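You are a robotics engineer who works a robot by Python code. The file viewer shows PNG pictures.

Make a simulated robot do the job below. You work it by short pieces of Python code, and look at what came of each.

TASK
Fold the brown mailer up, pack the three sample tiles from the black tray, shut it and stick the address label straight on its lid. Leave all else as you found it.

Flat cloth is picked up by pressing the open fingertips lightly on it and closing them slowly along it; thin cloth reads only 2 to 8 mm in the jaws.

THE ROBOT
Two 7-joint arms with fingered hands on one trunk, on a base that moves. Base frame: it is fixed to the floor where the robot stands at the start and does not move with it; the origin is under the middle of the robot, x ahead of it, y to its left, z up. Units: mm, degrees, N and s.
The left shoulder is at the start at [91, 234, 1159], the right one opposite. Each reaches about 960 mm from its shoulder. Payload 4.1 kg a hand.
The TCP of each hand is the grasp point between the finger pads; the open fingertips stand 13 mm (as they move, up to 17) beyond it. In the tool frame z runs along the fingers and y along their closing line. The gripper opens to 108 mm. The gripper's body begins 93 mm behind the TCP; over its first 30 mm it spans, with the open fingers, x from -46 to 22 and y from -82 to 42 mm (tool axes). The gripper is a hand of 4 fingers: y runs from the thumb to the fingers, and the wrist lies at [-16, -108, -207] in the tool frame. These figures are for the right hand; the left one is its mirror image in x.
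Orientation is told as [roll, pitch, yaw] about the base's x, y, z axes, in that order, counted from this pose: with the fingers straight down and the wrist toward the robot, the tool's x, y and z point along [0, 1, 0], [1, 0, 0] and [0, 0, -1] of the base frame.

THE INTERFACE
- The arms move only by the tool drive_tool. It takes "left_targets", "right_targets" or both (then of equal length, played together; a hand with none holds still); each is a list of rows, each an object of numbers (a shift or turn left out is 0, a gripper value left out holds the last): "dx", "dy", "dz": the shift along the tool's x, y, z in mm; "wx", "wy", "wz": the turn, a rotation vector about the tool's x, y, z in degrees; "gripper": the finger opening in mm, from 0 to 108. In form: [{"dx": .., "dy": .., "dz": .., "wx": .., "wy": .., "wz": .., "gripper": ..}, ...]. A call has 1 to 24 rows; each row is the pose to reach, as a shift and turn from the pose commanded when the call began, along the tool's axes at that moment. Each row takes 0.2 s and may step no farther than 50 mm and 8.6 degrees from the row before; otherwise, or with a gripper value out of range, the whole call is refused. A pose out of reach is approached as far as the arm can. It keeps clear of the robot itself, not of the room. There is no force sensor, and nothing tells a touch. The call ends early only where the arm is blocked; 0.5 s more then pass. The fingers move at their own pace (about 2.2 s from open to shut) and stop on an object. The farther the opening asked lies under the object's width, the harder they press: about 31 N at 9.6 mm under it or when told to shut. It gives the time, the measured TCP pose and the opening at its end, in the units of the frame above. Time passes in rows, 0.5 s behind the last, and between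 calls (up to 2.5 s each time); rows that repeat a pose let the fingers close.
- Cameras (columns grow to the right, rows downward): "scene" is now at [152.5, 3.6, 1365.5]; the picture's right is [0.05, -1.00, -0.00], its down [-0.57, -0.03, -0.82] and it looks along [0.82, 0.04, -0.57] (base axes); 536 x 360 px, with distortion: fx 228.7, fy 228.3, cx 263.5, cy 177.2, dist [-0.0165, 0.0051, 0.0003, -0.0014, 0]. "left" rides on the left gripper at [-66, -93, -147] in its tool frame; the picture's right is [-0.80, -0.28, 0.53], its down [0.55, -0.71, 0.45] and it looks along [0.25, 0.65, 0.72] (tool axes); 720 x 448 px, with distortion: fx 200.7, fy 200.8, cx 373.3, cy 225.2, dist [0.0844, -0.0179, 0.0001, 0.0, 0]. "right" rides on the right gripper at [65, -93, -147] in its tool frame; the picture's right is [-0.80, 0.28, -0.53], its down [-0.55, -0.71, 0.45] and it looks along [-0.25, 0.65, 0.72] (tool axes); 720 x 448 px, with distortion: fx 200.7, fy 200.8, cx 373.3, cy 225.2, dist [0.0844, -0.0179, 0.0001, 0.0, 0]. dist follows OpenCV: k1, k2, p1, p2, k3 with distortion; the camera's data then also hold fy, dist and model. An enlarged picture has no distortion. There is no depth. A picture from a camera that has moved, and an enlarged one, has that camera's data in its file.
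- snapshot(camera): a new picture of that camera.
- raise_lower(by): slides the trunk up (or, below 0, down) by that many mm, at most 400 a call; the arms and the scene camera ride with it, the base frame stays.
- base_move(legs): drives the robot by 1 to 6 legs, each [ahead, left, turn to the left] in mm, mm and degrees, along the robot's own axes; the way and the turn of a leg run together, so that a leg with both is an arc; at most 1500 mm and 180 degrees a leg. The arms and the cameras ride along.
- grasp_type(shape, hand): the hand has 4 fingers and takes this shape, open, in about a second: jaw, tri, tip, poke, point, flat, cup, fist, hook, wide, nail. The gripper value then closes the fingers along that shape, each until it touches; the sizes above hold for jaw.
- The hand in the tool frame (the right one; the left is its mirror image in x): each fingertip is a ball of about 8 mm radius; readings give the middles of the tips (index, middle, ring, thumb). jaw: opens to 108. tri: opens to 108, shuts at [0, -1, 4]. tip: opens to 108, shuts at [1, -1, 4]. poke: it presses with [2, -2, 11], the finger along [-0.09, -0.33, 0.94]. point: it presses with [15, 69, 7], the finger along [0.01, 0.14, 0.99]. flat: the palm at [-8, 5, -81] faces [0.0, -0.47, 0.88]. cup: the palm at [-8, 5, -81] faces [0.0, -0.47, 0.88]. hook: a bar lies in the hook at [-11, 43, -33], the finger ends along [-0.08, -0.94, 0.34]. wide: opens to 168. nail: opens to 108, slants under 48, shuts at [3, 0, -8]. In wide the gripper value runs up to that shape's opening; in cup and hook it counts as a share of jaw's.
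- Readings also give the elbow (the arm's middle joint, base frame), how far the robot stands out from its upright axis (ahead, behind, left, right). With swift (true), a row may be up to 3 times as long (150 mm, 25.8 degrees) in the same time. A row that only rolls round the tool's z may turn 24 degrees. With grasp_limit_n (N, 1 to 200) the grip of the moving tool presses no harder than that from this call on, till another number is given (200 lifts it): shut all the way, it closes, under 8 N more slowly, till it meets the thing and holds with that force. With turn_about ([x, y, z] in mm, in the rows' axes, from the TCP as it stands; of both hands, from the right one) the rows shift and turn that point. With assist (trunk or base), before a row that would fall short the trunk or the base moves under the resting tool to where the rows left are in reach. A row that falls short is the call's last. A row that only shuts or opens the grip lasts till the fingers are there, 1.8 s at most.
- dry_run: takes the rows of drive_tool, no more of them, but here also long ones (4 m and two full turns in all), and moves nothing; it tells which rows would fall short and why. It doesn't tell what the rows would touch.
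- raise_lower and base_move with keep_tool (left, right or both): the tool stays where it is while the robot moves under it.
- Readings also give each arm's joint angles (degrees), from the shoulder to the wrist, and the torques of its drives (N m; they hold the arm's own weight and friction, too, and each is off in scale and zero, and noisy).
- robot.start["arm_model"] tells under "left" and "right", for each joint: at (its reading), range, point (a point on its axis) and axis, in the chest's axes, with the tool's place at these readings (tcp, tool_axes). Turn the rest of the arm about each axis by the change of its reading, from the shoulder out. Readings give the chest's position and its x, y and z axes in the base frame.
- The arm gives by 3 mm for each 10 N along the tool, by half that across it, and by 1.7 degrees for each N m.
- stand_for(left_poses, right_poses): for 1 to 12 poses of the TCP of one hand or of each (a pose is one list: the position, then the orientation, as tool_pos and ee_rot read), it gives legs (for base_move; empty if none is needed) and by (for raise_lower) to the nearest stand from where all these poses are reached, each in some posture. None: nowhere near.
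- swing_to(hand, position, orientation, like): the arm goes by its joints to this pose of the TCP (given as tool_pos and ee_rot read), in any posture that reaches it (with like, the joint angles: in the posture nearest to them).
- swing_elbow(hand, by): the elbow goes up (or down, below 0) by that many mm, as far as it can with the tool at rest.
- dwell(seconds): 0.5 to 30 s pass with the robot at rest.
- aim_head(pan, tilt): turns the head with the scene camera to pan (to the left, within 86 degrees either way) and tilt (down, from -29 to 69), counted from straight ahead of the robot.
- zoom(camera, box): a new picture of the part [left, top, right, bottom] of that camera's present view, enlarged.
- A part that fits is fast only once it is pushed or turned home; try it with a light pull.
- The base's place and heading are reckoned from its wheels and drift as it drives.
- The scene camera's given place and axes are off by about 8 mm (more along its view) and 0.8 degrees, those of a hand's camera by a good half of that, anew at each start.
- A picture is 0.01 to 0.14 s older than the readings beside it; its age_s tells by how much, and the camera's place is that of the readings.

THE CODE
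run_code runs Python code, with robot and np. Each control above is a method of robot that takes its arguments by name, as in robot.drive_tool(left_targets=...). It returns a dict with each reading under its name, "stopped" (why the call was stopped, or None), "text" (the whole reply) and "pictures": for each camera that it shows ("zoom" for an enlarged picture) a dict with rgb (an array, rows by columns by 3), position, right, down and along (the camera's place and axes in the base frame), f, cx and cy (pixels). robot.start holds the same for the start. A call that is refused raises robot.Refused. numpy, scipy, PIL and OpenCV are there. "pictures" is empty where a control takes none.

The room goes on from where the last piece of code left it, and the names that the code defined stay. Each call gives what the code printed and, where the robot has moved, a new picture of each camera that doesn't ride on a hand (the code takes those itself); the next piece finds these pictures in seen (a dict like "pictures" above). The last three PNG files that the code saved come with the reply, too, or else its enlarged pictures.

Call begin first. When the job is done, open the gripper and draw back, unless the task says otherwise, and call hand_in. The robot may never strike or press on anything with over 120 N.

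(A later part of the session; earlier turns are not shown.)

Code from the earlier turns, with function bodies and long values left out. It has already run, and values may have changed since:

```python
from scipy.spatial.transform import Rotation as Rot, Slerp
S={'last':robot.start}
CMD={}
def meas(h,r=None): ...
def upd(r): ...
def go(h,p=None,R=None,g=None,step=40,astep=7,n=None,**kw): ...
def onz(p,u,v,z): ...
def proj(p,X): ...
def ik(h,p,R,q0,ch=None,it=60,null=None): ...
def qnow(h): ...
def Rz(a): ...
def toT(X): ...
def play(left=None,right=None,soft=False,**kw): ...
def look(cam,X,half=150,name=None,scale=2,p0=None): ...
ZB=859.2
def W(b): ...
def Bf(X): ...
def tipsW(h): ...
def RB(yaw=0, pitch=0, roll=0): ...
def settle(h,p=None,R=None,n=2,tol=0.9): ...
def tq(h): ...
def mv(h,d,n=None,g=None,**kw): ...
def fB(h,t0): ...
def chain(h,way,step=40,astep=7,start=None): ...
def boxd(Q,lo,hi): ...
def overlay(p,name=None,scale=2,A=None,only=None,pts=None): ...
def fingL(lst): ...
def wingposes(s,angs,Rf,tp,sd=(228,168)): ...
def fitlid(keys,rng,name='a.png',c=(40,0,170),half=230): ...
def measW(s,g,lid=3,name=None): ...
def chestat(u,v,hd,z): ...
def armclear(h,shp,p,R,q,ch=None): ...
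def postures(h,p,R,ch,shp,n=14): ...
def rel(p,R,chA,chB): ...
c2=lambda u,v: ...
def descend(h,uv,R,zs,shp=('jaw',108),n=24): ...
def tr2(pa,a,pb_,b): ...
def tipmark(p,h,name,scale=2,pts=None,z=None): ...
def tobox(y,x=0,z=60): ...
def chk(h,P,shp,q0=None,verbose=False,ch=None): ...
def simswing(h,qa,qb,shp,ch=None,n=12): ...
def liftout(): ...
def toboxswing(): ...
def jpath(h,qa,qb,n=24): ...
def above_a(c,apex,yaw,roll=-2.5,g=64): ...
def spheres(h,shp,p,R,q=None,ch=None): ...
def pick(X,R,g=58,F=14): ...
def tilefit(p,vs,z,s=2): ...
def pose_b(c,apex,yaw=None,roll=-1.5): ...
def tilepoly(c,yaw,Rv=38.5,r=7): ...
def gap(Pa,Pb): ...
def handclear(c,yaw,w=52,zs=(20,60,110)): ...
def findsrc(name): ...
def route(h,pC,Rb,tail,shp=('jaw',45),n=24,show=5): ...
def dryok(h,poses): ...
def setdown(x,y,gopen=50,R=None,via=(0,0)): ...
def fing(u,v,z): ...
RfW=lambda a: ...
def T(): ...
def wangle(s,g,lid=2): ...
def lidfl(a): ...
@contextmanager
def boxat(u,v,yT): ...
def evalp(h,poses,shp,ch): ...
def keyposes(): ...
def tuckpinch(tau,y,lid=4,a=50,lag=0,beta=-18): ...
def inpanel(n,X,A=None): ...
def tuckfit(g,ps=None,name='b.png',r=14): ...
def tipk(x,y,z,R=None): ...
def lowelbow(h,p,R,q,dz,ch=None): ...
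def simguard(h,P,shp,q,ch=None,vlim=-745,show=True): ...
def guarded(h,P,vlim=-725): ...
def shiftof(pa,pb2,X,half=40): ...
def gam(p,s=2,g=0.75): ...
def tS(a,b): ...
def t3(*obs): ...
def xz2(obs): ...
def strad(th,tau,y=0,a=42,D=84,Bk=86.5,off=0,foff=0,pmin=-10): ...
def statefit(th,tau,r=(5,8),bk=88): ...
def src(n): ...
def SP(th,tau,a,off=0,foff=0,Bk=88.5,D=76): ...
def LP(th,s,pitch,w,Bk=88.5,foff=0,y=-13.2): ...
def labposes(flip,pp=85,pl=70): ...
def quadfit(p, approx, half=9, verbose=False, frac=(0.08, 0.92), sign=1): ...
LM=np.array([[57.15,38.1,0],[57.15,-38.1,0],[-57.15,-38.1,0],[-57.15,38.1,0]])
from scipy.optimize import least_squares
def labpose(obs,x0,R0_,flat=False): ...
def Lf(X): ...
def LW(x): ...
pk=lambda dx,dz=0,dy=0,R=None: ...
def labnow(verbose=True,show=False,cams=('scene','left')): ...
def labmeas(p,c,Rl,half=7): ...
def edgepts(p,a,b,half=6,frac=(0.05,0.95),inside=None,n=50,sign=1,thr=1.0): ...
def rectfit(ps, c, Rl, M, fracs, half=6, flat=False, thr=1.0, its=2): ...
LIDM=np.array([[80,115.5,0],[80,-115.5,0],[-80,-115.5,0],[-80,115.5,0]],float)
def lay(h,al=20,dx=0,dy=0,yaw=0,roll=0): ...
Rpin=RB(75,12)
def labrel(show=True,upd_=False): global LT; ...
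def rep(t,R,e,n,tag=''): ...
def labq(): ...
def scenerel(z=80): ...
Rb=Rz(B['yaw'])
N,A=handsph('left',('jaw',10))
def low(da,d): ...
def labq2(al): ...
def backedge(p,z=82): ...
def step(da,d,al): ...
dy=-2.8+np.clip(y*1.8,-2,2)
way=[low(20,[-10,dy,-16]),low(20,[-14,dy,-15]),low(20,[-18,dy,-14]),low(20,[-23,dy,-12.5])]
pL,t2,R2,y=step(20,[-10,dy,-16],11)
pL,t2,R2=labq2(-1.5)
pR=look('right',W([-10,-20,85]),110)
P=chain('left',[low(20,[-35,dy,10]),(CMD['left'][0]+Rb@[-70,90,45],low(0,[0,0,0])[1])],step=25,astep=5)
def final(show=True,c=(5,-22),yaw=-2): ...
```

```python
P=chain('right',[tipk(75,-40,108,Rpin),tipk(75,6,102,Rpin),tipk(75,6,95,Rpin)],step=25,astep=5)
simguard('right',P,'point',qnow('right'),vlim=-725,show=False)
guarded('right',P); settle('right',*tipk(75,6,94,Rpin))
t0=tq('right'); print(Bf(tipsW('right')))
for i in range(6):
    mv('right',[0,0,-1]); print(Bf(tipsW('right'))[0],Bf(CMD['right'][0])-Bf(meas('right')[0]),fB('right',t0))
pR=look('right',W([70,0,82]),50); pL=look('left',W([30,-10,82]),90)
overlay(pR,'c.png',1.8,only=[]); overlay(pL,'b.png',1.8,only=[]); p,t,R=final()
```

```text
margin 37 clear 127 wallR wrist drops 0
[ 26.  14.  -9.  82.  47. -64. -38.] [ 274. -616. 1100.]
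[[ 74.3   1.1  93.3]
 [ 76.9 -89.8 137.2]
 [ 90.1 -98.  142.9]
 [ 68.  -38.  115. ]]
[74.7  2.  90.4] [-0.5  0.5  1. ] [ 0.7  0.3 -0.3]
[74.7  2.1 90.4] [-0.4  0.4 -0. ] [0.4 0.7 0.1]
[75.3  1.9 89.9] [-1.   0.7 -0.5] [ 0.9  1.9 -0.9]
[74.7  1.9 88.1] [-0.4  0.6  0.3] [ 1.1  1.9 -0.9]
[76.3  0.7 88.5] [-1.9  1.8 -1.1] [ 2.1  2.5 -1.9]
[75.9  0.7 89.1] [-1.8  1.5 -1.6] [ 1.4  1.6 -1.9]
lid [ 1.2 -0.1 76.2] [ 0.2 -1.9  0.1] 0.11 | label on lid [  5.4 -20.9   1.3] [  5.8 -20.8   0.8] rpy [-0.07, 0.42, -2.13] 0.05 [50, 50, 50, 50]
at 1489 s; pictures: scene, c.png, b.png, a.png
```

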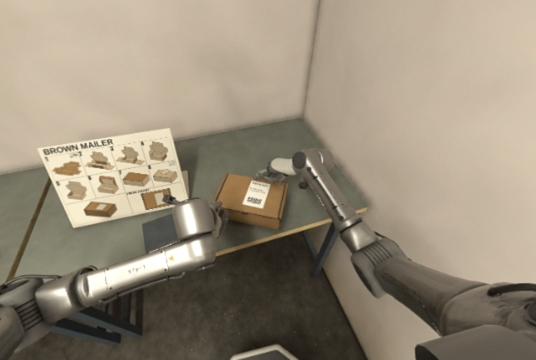

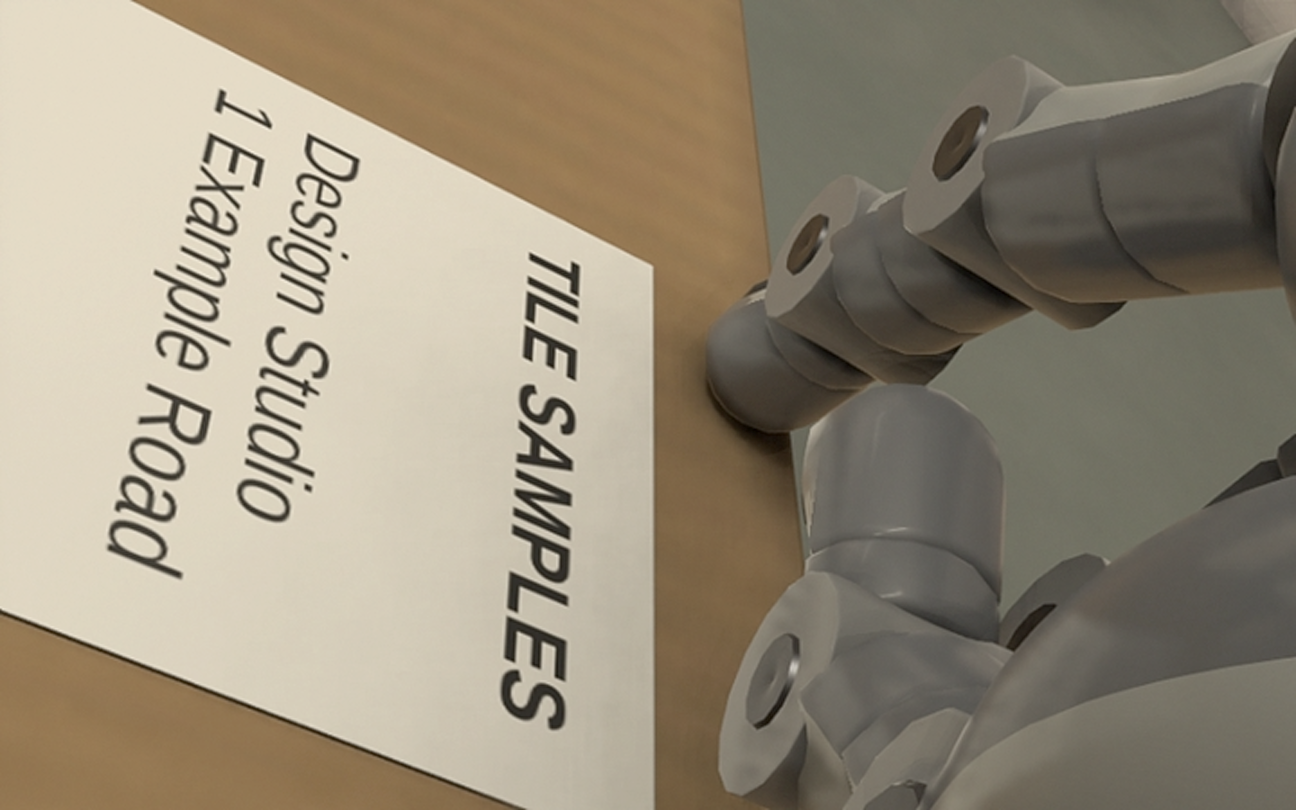

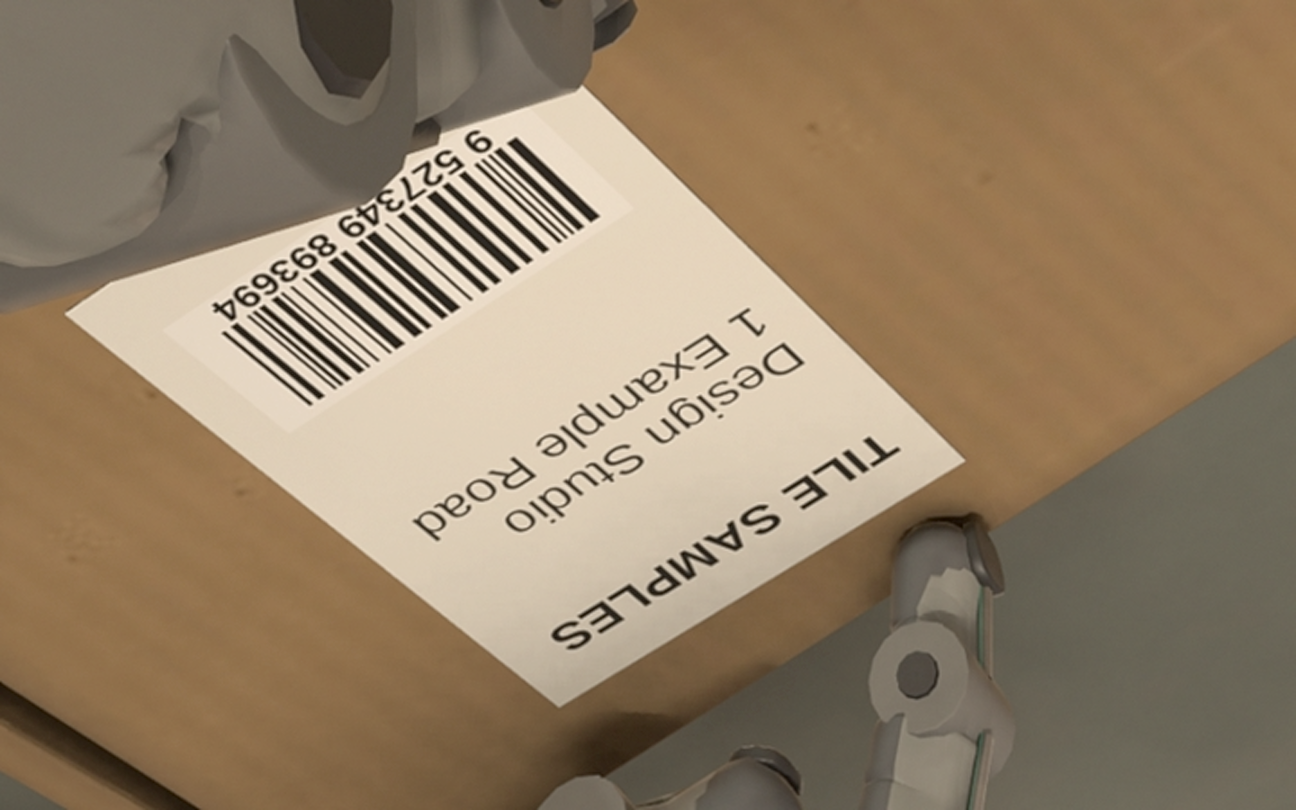

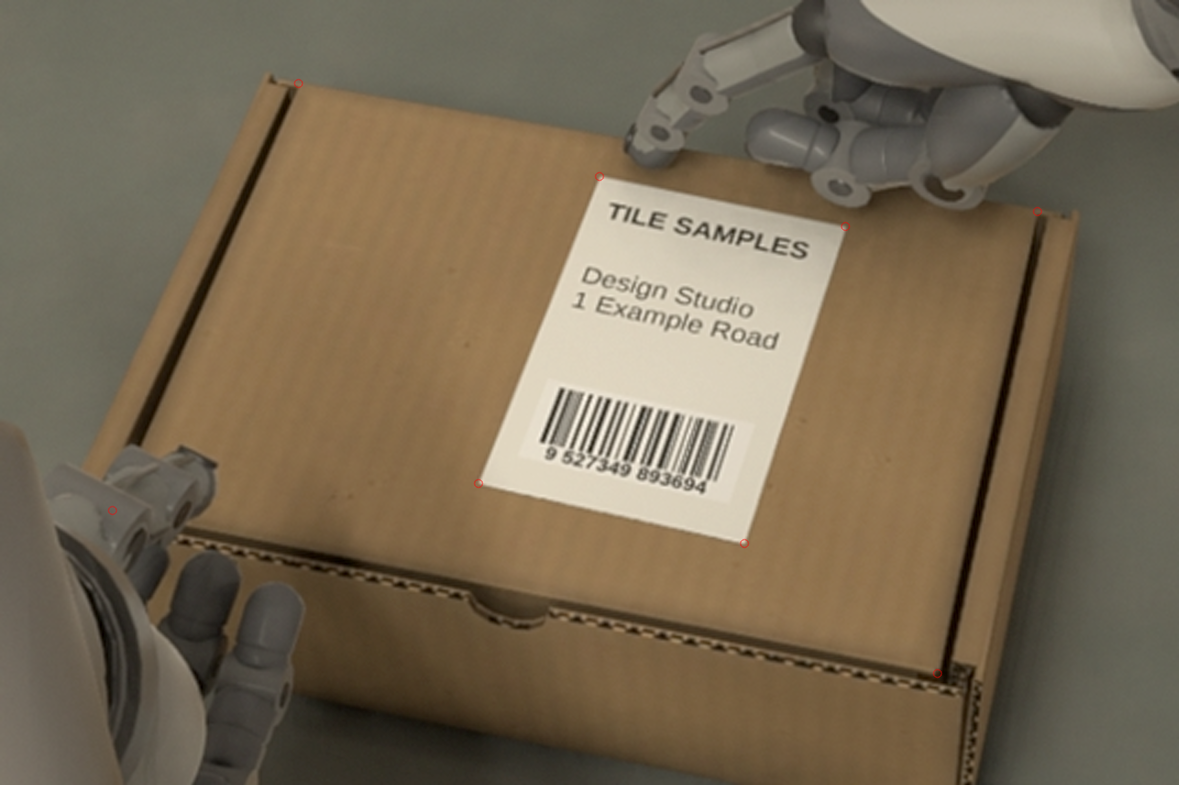

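```python
mv('right',[-3,3,0])
for i in range(4):
    mv('right',[-2,0.5,0]); print(Bf(tipsW('right'))[0],Bf(CMD['right'][0])-Bf(meas('right')[0]),fB('right',t0)); p,t,R=final(show=False)
pR=look('right',W([60,0,82]),50); pL=look('left',W([30,-10,82]),90)
overlay(pR,'c.png',1.8,only=[]); overlay(pL,'b.png',1.8,only=[]); p,t,R=final()
```

```text
[72.2  5.2 87.9] [-2.2  0.4 -1.3] [-2.6  0.8 -1.9]
lid [ 1.3  0.1 76.2] [ 0.2 -1.8  0.1] 0.12 | label on lid [  5.3 -21.    1.5] [  5.8 -20.9   0.8] rpy [-0.14, 0.43, -2.2] 0.07 [50, 50, 50, 50]
[68.8  3.6 86.9] [-1.9  2.4 -0.9] [-3.6  0.7 -2.5]
lid [ 0.9  0.  76.4] [ 0.1 -1.9  0.1] 0.1 | label on lid [  5.7 -21.    0.8] [  5.7 -20.9   0.8] rpy [0.07, 0.47, -2.18] 0.08 [50, 50, 50, 50]
[65.8  5.  86.8] [-0.8  1.5 -0.8] [-3.1  1.1 -3. ]
lid [ 0.7 -0.1 76.7] [ 0.  -1.9  0.1] 0.11 | label on lid [  3.8 -21.4   0.6] [  3.7 -21.4   0.8] rpy [0.09, 0.46, -1.53] 0.07 [50, 50, 50, 50]
[64.6  5.3 87.7] [-1.7  1.3 -1.1] [-3.   0.9 -2.2]
lid [ 0.9 -0.  76.8] [-0.  -1.9  0.1] 0.11 | label on lid [  2.  -21.8   0.8] [  2.  -21.8   0.8] rpy [0.19, 0.58, -1.01] 0.08 [50, 50, 50, 50]
lid [ 0.9 -0.  76.7] [ 0.  -1.9  0.1] 0.1 | label on lid [  2.5 -21.6   0.1] [  2.  -21.7   0.8] rpy [0.13, 0.47, -1.04] 0.08 [50, 50, 50, 50]
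at 1492 s; pictures: scene, c.png, b.png, a.png
```

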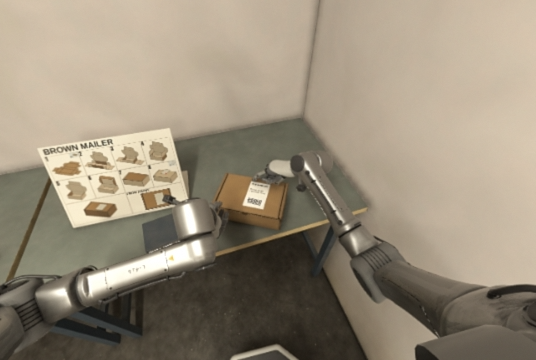

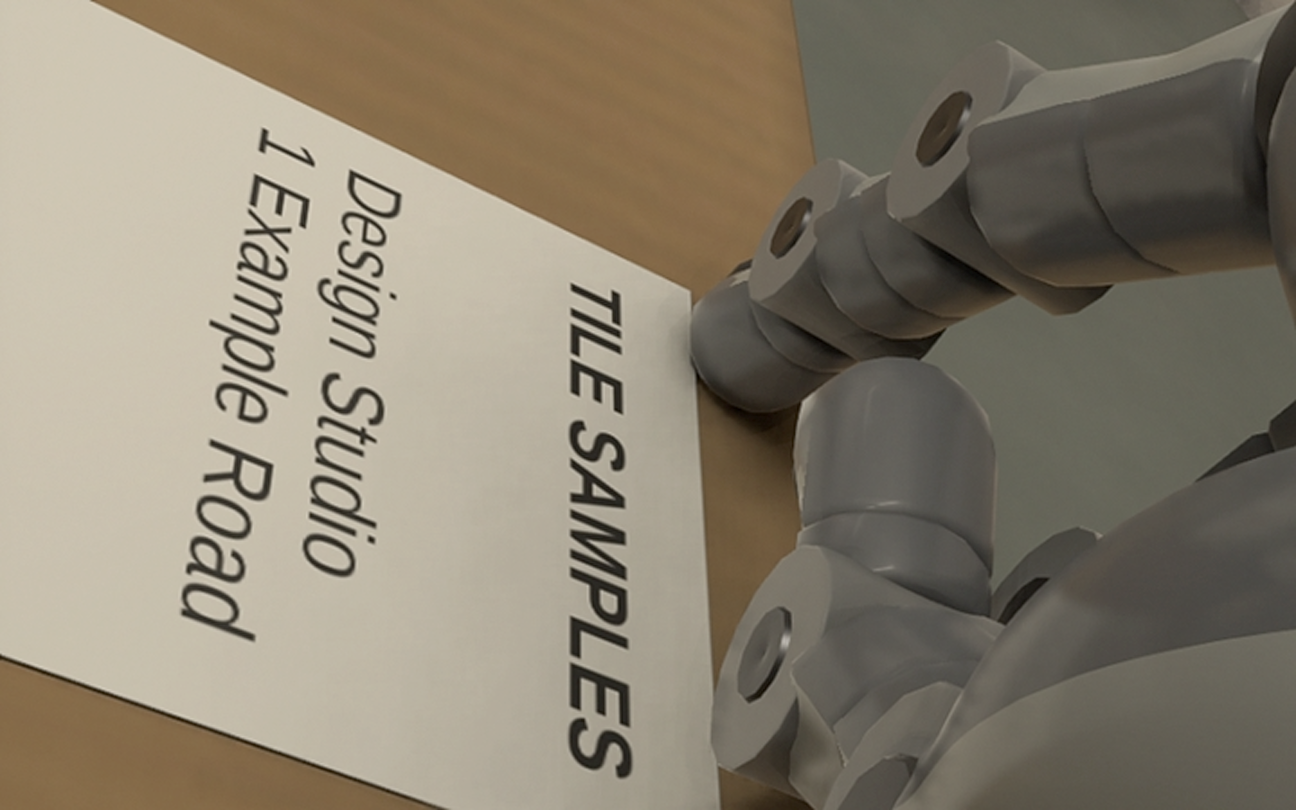

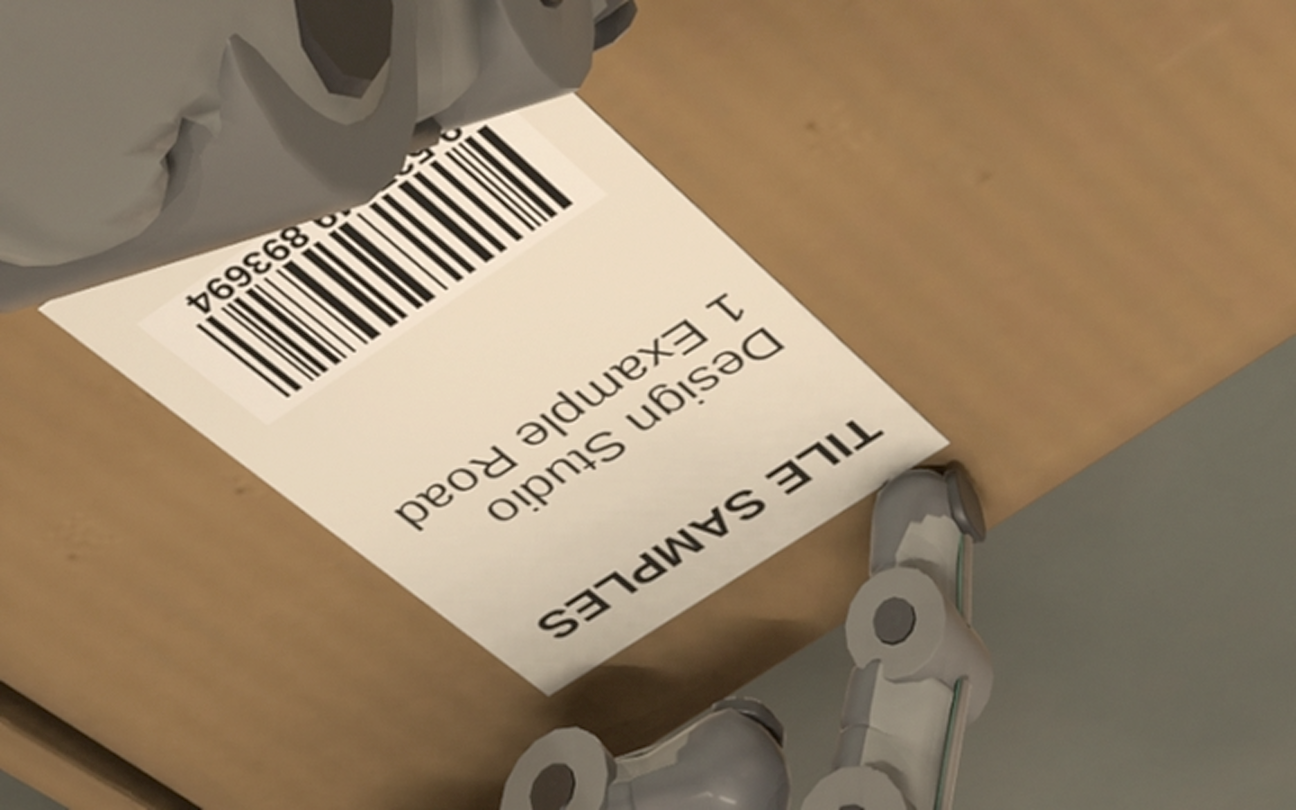

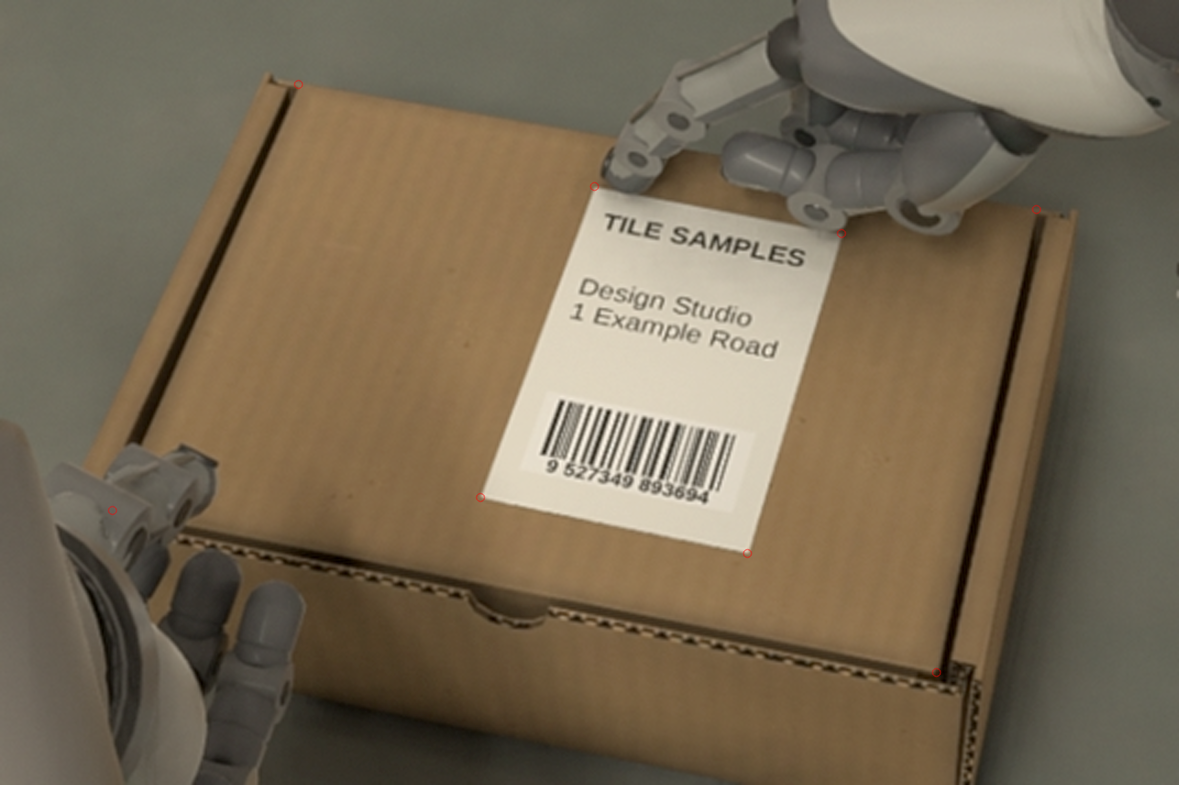

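```python
def yawnow():
    p,t,R=final(show=False,c=(1,-22),yaw=-.5); return Rot.from_matrix(Rb.T@R).as_euler('xyz',degrees=True)[2]-0.05
for i in range(5):
    mv('right',[-1,0.6,0]); y=yawnow()
    if y>-0.2: break
mv('right',[3,0,3]); mv('right',[0,0,20])
p,t,R=final(c=(0,-22),yaw=0)
```

```text
lid [ 0.9 -0.  76.7] [ 0.  -1.9  0.1] 0.09 | label on lid [  0.9 -21.9   0.7] [  0.8 -21.9   0.8] rpy [0.14, 0.53, -0.64] 0.09 [50, 50, 50, 50]
lid [ 1.  -0.1 76.6] [ 0.  -1.9  0.1] 0.11 | label on lid [  0.6 -21.9   0.8] [  0.6 -21.9   0.8] rpy [0.09, 0.49, -0.61] 0.09 [50, 50, 50, 50]
lid [ 0.9 -0.1 76.4] [ 0.1 -1.9  0.1] 0.1 | label on lid [  0.2 -21.9   0.9] [  0.3 -21.9   0.8] rpy [0.01, 0.44, -0.4] 0.09 [50, 50, 50, 50]
lid [ 0.3  0.7 76.5] [ 0.1 -1.9  0.2] 0.11 | label on lid [ -0.6 -22.1   0.8] [ -0.5 -22.1   0.8] rpy [0.02, 0.47, 0.57] 0.09 [47, 50, 50, 50]
lid [ 0.1  0.7 76.9] [-0.  -1.9  0.2] 0.11 | label on lid [ -0.5 -22.1   0.5] [ -0.7 -22.2   0.8] rpy [0.14, 0.44, 0.63] 0.09 [50, 50, 50, 50]
at 1496 s; pictures: scene, a.png
```

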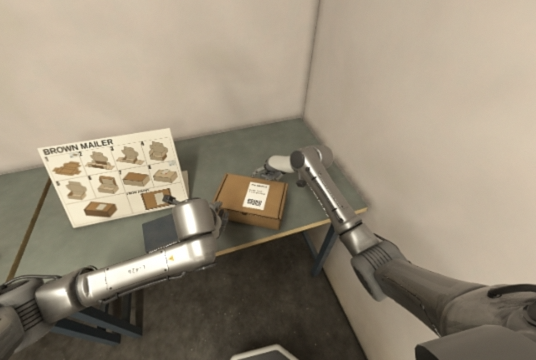

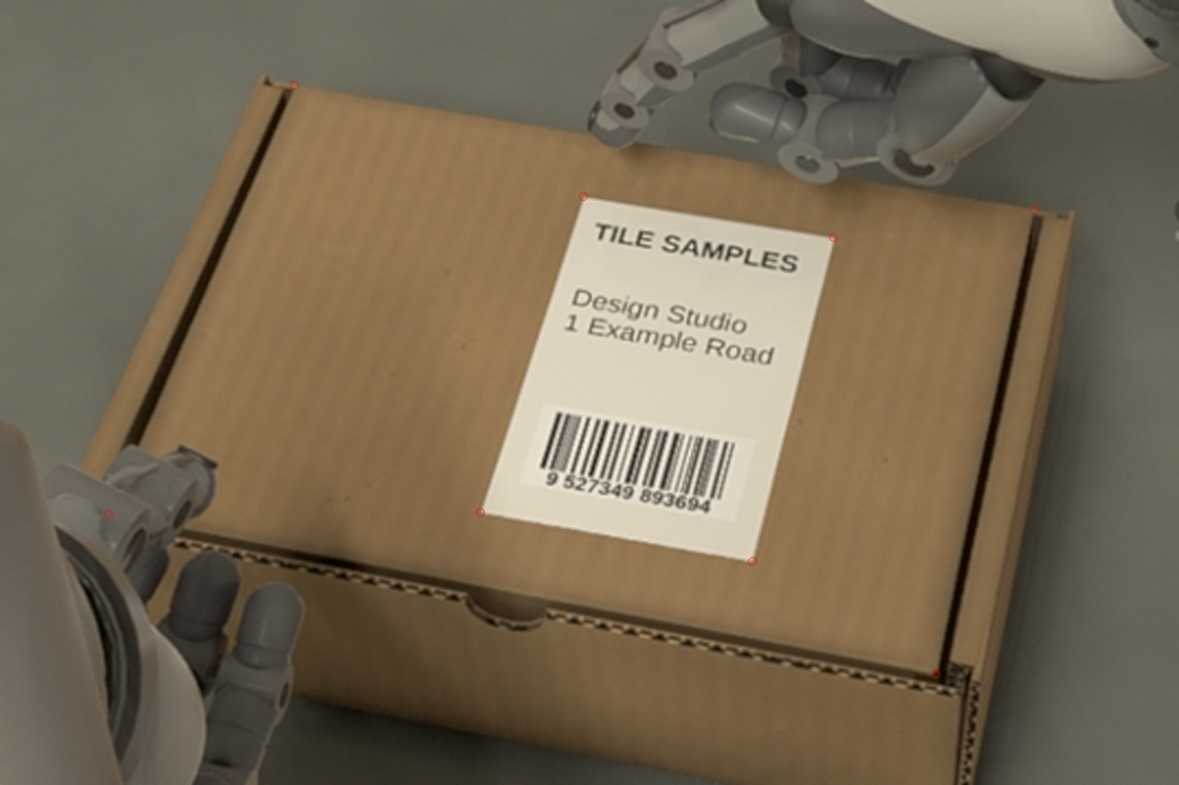

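```python
Rpr=RB(75,6)
def dab(x,y,F=10,hold_=1.5,z0=91):
    zs=z0+0.03*(x-60)
    guarded_q('right',chain('right',[tipk(x,y,zs+12,Rpr)],step=30,astep=5)); settle('right',*tipk(x,y,zs+1,Rpr),n=1)
    t0=tq('right'); mv('right',[0,0,-3])
    for i in range(14):
        mv('right',[0,0,-1.5]); f=fB('right',t0)
        if -f[2]>F: break
    upd(robot.dwell(seconds=hold_)); f=fB('right',t0)
    print('dab',Bf(tipsW('right'))[0],'f',f,'cmd-meas',Bf(CMD['right'][0])-Bf(meas('right')[0]),'steps',i+1)
def up(): mv('right',[0,0,8],n=2); mv('right',[0,0,16])
def guarded_q(h,P,vlim=-725):
    q=qnow(h); ok=True
    for ps_ in P:
        q,e,PP=ik(h,ps_[0],ps_[1],q); ok&=toT(PP[3])[1]>=vlim
    if ok: play(**{h:P})
    else: guarded(h,P,vlim)
dab(0,-20)
pR=look('right',W([0,-20,80]),90); overlay(pR,'c.png',1.8,only=[])
up(); p,t,R=final(c=(0,-22),yaw=0.5)
```

```text
dab [ -0.5 -25.1  84.4] f [ -1.7  -5.1 -11. ] cmd-meas [-0.7  1.5 -6.6] steps 7
lid [-0.2 -0.2 77. ] [-0.  -1.9  0.2] 0.09 | label on lid [ -0.5 -22.1   0.6] [ -0.7 -22.1   0.8] rpy [0.09, 0.41, 0.61] 0.09 [37, 41, 50, 50]
at 1505 s; pictures: scene, c.png, a.png
```

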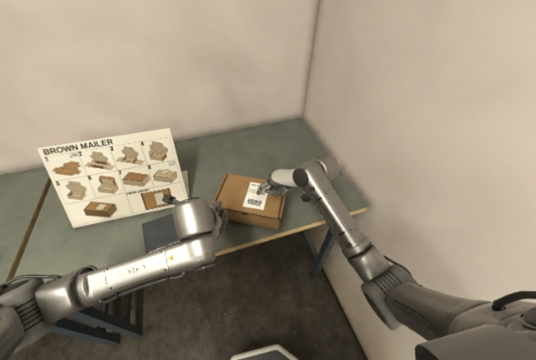

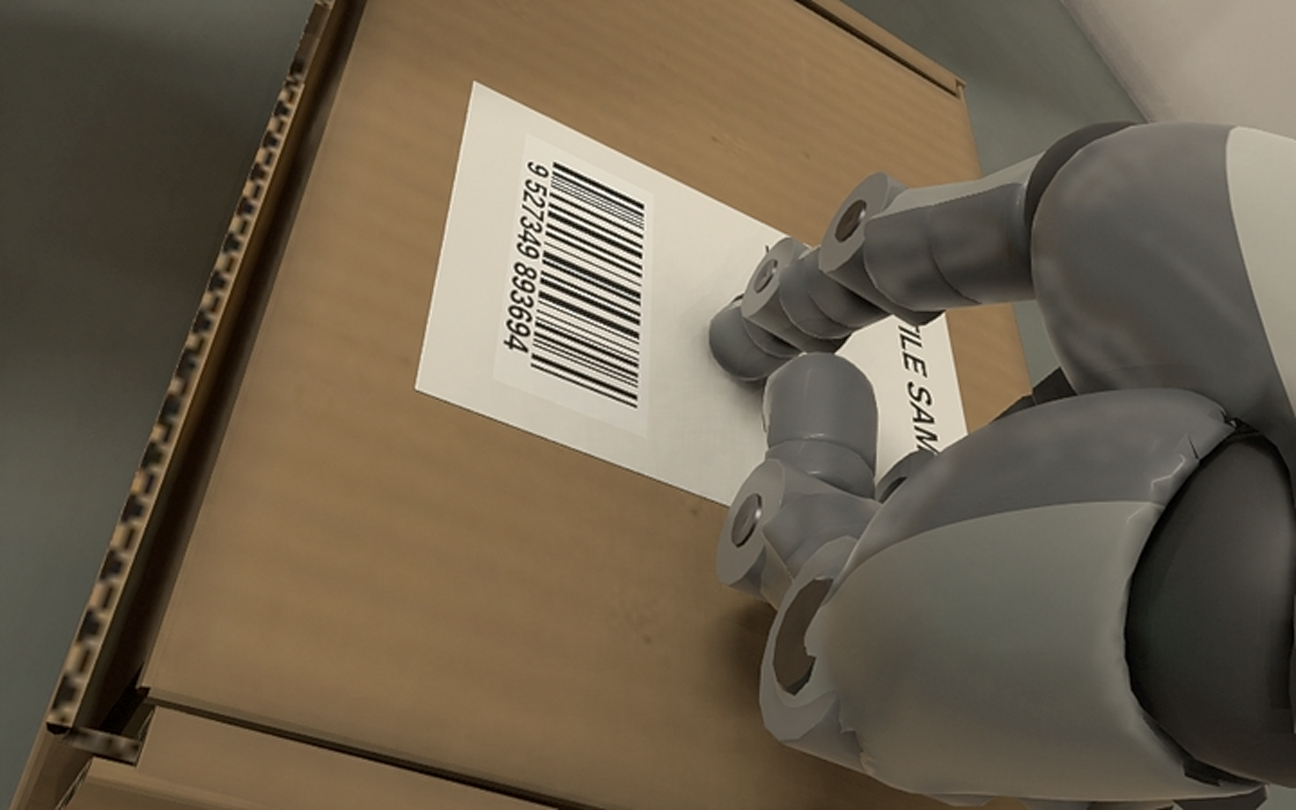

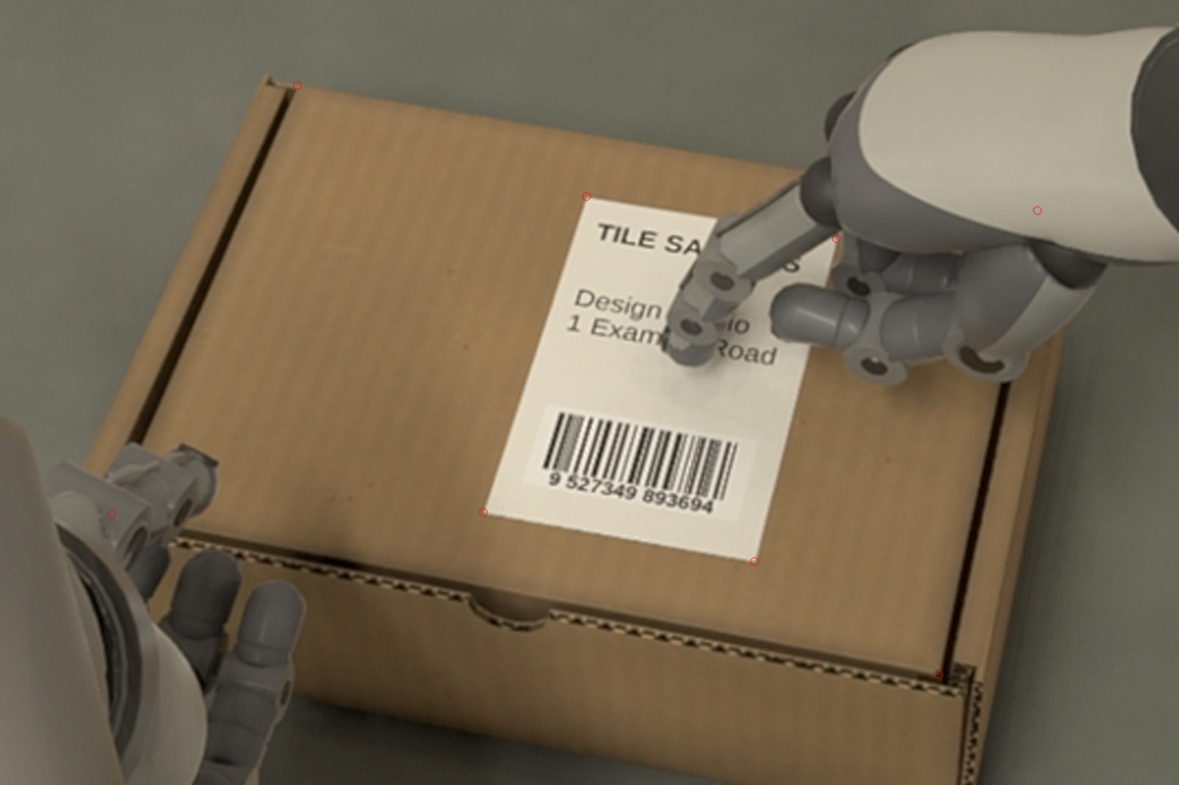

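```python
for x,y in [(44,-22),(44,4),(0,4),(-44,4),(-44,-22),(-44,-48),(0,-48),(44,-48)]:
    dab(x,y+4,F=9,hold_=1.0,z0=90); up()
go('right',*tipk(75,-80,115,Rpr))
p,t,R=final(c=(0,-22),yaw=0.5); print(qnow('right'),toT(S['last']['right_elbow']))
```

```text
dab [ 44.6 -21.1  86.2] f [ -0.6   1.7 -10.7] cmd-meas [-1.  -0.3 -2.9] steps 4
dab [41.8  5.4 85.2] f [ -1.4   0.  -10.8] cmd-meas [ 0.5 -1.5 -5.8] steps 6
dab [-1.6  5.1 84.1] f [ -1.9  -0.3 -10.7] cmd-meas [-0.1 -1.2 -4.2] steps 5
dab [-43.8   5.2  82.9] f [  1.1   0.8 -11. ] cmd-meas [-1.7 -0.8 -4.9] steps 5
dab [-44.  -20.7  83.9] f [-2.  -2.9 -9.8] cmd-meas [-0.9 -0.2 -8.3] steps 7
dab [-46.1 -49.7  83.1] f [-1.2 -3.1 -8.9] cmd-meas [ 1.2  2.  -3.9] steps 4
dab [ -0.3 -48.   85.4] f [-2.3  3.  -8.5] cmd-meas [-0.7  1.  -4.5] steps 5
dab [ 44.9 -48.4  85.8] f [-0.8 -1.  -8.5] cmd-meas [-2.6 -0.4 -5.9] steps 5
lid [ 0.7 -0.1 76.4] [ 0.1 -2.   0.3] 0.11 | label on lid [ -0.7 -22.1   0.9] [ -0.6 -22.1   0.8] rpy [0.04, 0.45, 0.58] 0.08 [50, 50, 50, 50]
[ 22.6  24.1  -9.7  92.   51.5 -72.  -33. ] [ 244.8 -680.2 1108.7]
at 1564 s; pictures: scene, a.png
```

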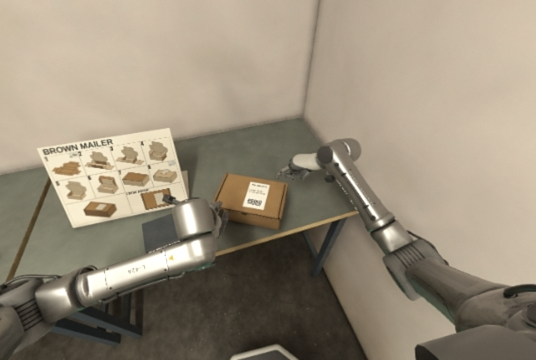

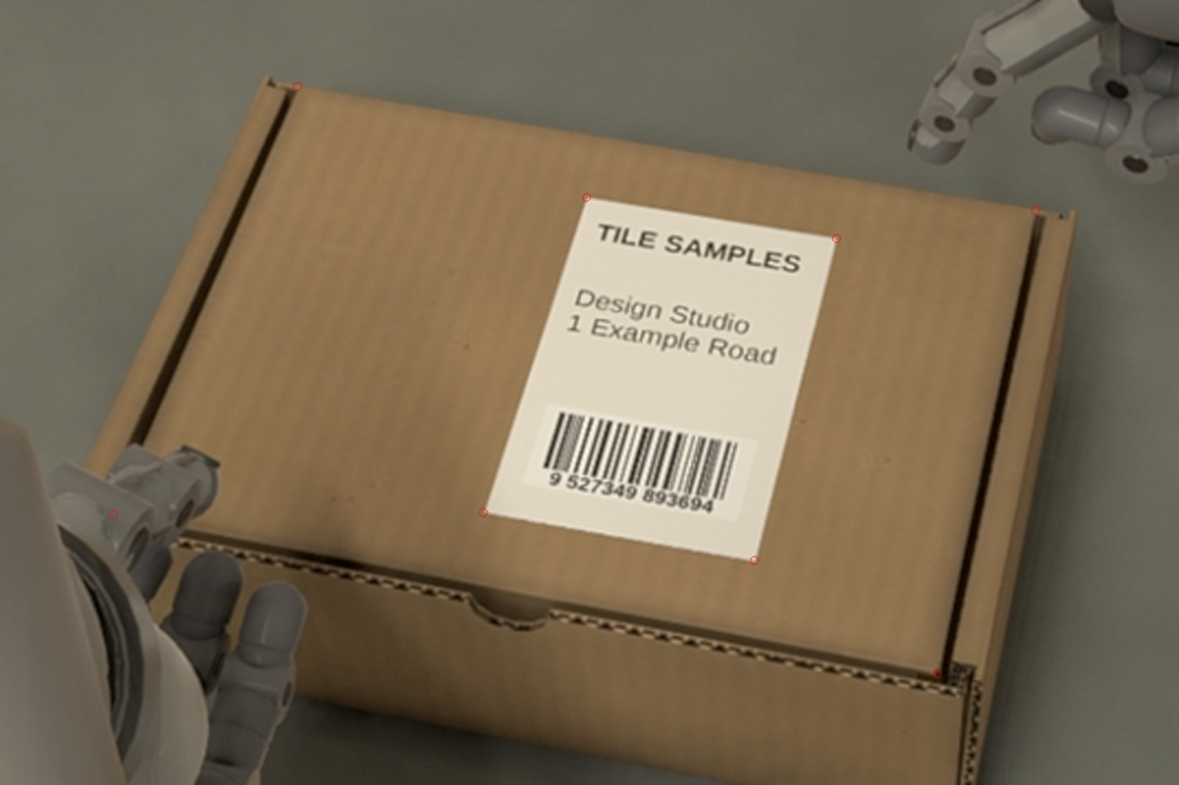

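```python
guarded_q('right',chain('right',[tipk(68,-32,102,Rpin)],step=25,astep=5)); settle('right',*tipk(68,-32,93,Rpin))
t0=tq('right')
for i in range(9):
    mv('right',[0,0,-1]); f=fB('right',t0); z=Bf(tipsW('right'))[0]
    print(z,Bf(CMD['right'][0])-Bf(meas('right')[0]),f)
    if Bf(CMD['right'][0]+CMD['right'][1]@np.array(S['last']['right_fingertips'])[0])[2]<86.8: break
for i in range(7):
    mv('right',[-2,0,0]); print(Bf(tipsW('right'))[0],Bf(CMD['right'][0])-Bf(meas('right')[0]),fB('right',t0)); p,t,R=final(show=False,c=(0,-22),yaw=.5)
pR=look('right',W([55,-30,82]),50); pL=look('left',W([30,-20,82]),90)
overlay(pR,'c.png',1.8,only=[]); overlay(pL,'b.png',1.8,only=[]); p,t,R=final(c=(0,-22),yaw=.5)
```

```text
[ 67.1 -35.4  90.6] [ 0.4 -1.6 -0.7] [-0.5 -0.5  0.2]
[ 67.7 -34.9  90.9] [-0.2 -2.2 -2. ] [ 1.7  2.4 -1.5]
[ 67.1 -34.9  88.4] [ 0.4 -2.1 -0.5] [ 1.6  2.  -2.3]
[ 66.2 -33.9  86.7] [ 0.4 -1.7 -0.3] [ 0.1 -0.3 -1. ]
[ 66.7 -33.4  86.3] [-2.  -2.2 -0. ] [ 0.1  2.3 -2.2]
lid [ 0.5 -0.2 76.8] [-0.  -2.   0.2] 0.12 | label on lid [ -0.6 -22.1   0.7] [ -0.7 -22.2   0.8] rpy [0.17, 0.48, 0.62] 0.09 [50, 50, 50, 50]
[ 63.9 -33.   87.7] [-1.2 -2.6 -1.2] [ 0.2  2.3 -2.5]
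lid [ 0.6 -0.2 76.7] [ 0.  -1.9  0.3] 0.11 | label on lid [ -0.5 -22.1   0.6] [ -0.6 -22.1   0.8] rpy [0.12, 0.43, 0.62] 0.09 [50, 50, 50, 50]
[ 60.2 -33.2  87.7] [ 0.6 -2.6  0.2] [-0.8  0.2 -0.4]
lid [ 0.7 -0.2 76.5] [ 0.1 -1.9  0.3] 0.1 | label on lid [ -0.7 -22.2   0.9] [ -0.6 -22.1   0.8] rpy [0.1, 0.46, 0.61] 0.09 [50, 50, 50, 50]
[ 58.5 -33.6  88.6] [ 0.3 -2.1 -0.7] [ 0.2  2.3 -2.1]
lid [ 0.5 -0.3 76.9] [-0.  -2.   0.2] 0.11 | label on lid [ -0.3 -22.    0.2] [ -0.7 -22.2   0.8] rpy [0.22, 0.51, 0.64] 0.09 [50, 50, 50, 50]
[ 60.1 -33.1  88. ] [-1.2 -2.6 -0.5] [-0.9  0.  -1.1]
lid [ 0.4 -0.2 77. ] [-0.1 -2.   0.2] 0.12 | label on lid [ -0.4 -22.1   0.3] [ -0.8 -22.2   0.8] rpy [0.25, 0.55, 0.61] 0.08 [50, 50, 50, 50]
[ 55.3 -33.4  87.8] [-0.3 -2.2 -1. ] [-0.9  1.9 -2.4]
lid [ 0.6 -0.2 76.6] [ 0.1 -1.9  0.2] 0.11 | label on lid [ -0.6 -22.1   0.8] [ -0.7 -22.1   0.8] rpy [0.1, 0.51, 0.6] 0.09 [44, 50, 50, 50]
[ 52.2 -33.1  87.4] [ 0.8 -2.4 -0.6] [ 0.4  2.6 -3. ]
lid [ 0.6 -0.2 76.6] [ 0.1 -1.9  0.2] 0.11 | label on lid [ -0.8 -22.2   1.1] [ -0.6 -22.1   0.8] rpy [0.03, 0.52, 0.62] 0.09 [46, 50, 50, 50]
lid [ 0.6 -0.2 76.5] [ 0.1 -1.9  0.2] 0.13 | label on lid [ -0.7 -22.1   0.9] [ -0.6 -22.1   0.8] rpy [0.02, 0.5, 0.6] 0.09 [47, 50, 50, 50]
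at 1573 s; pictures: scene, c.png, b.png, a.png
```

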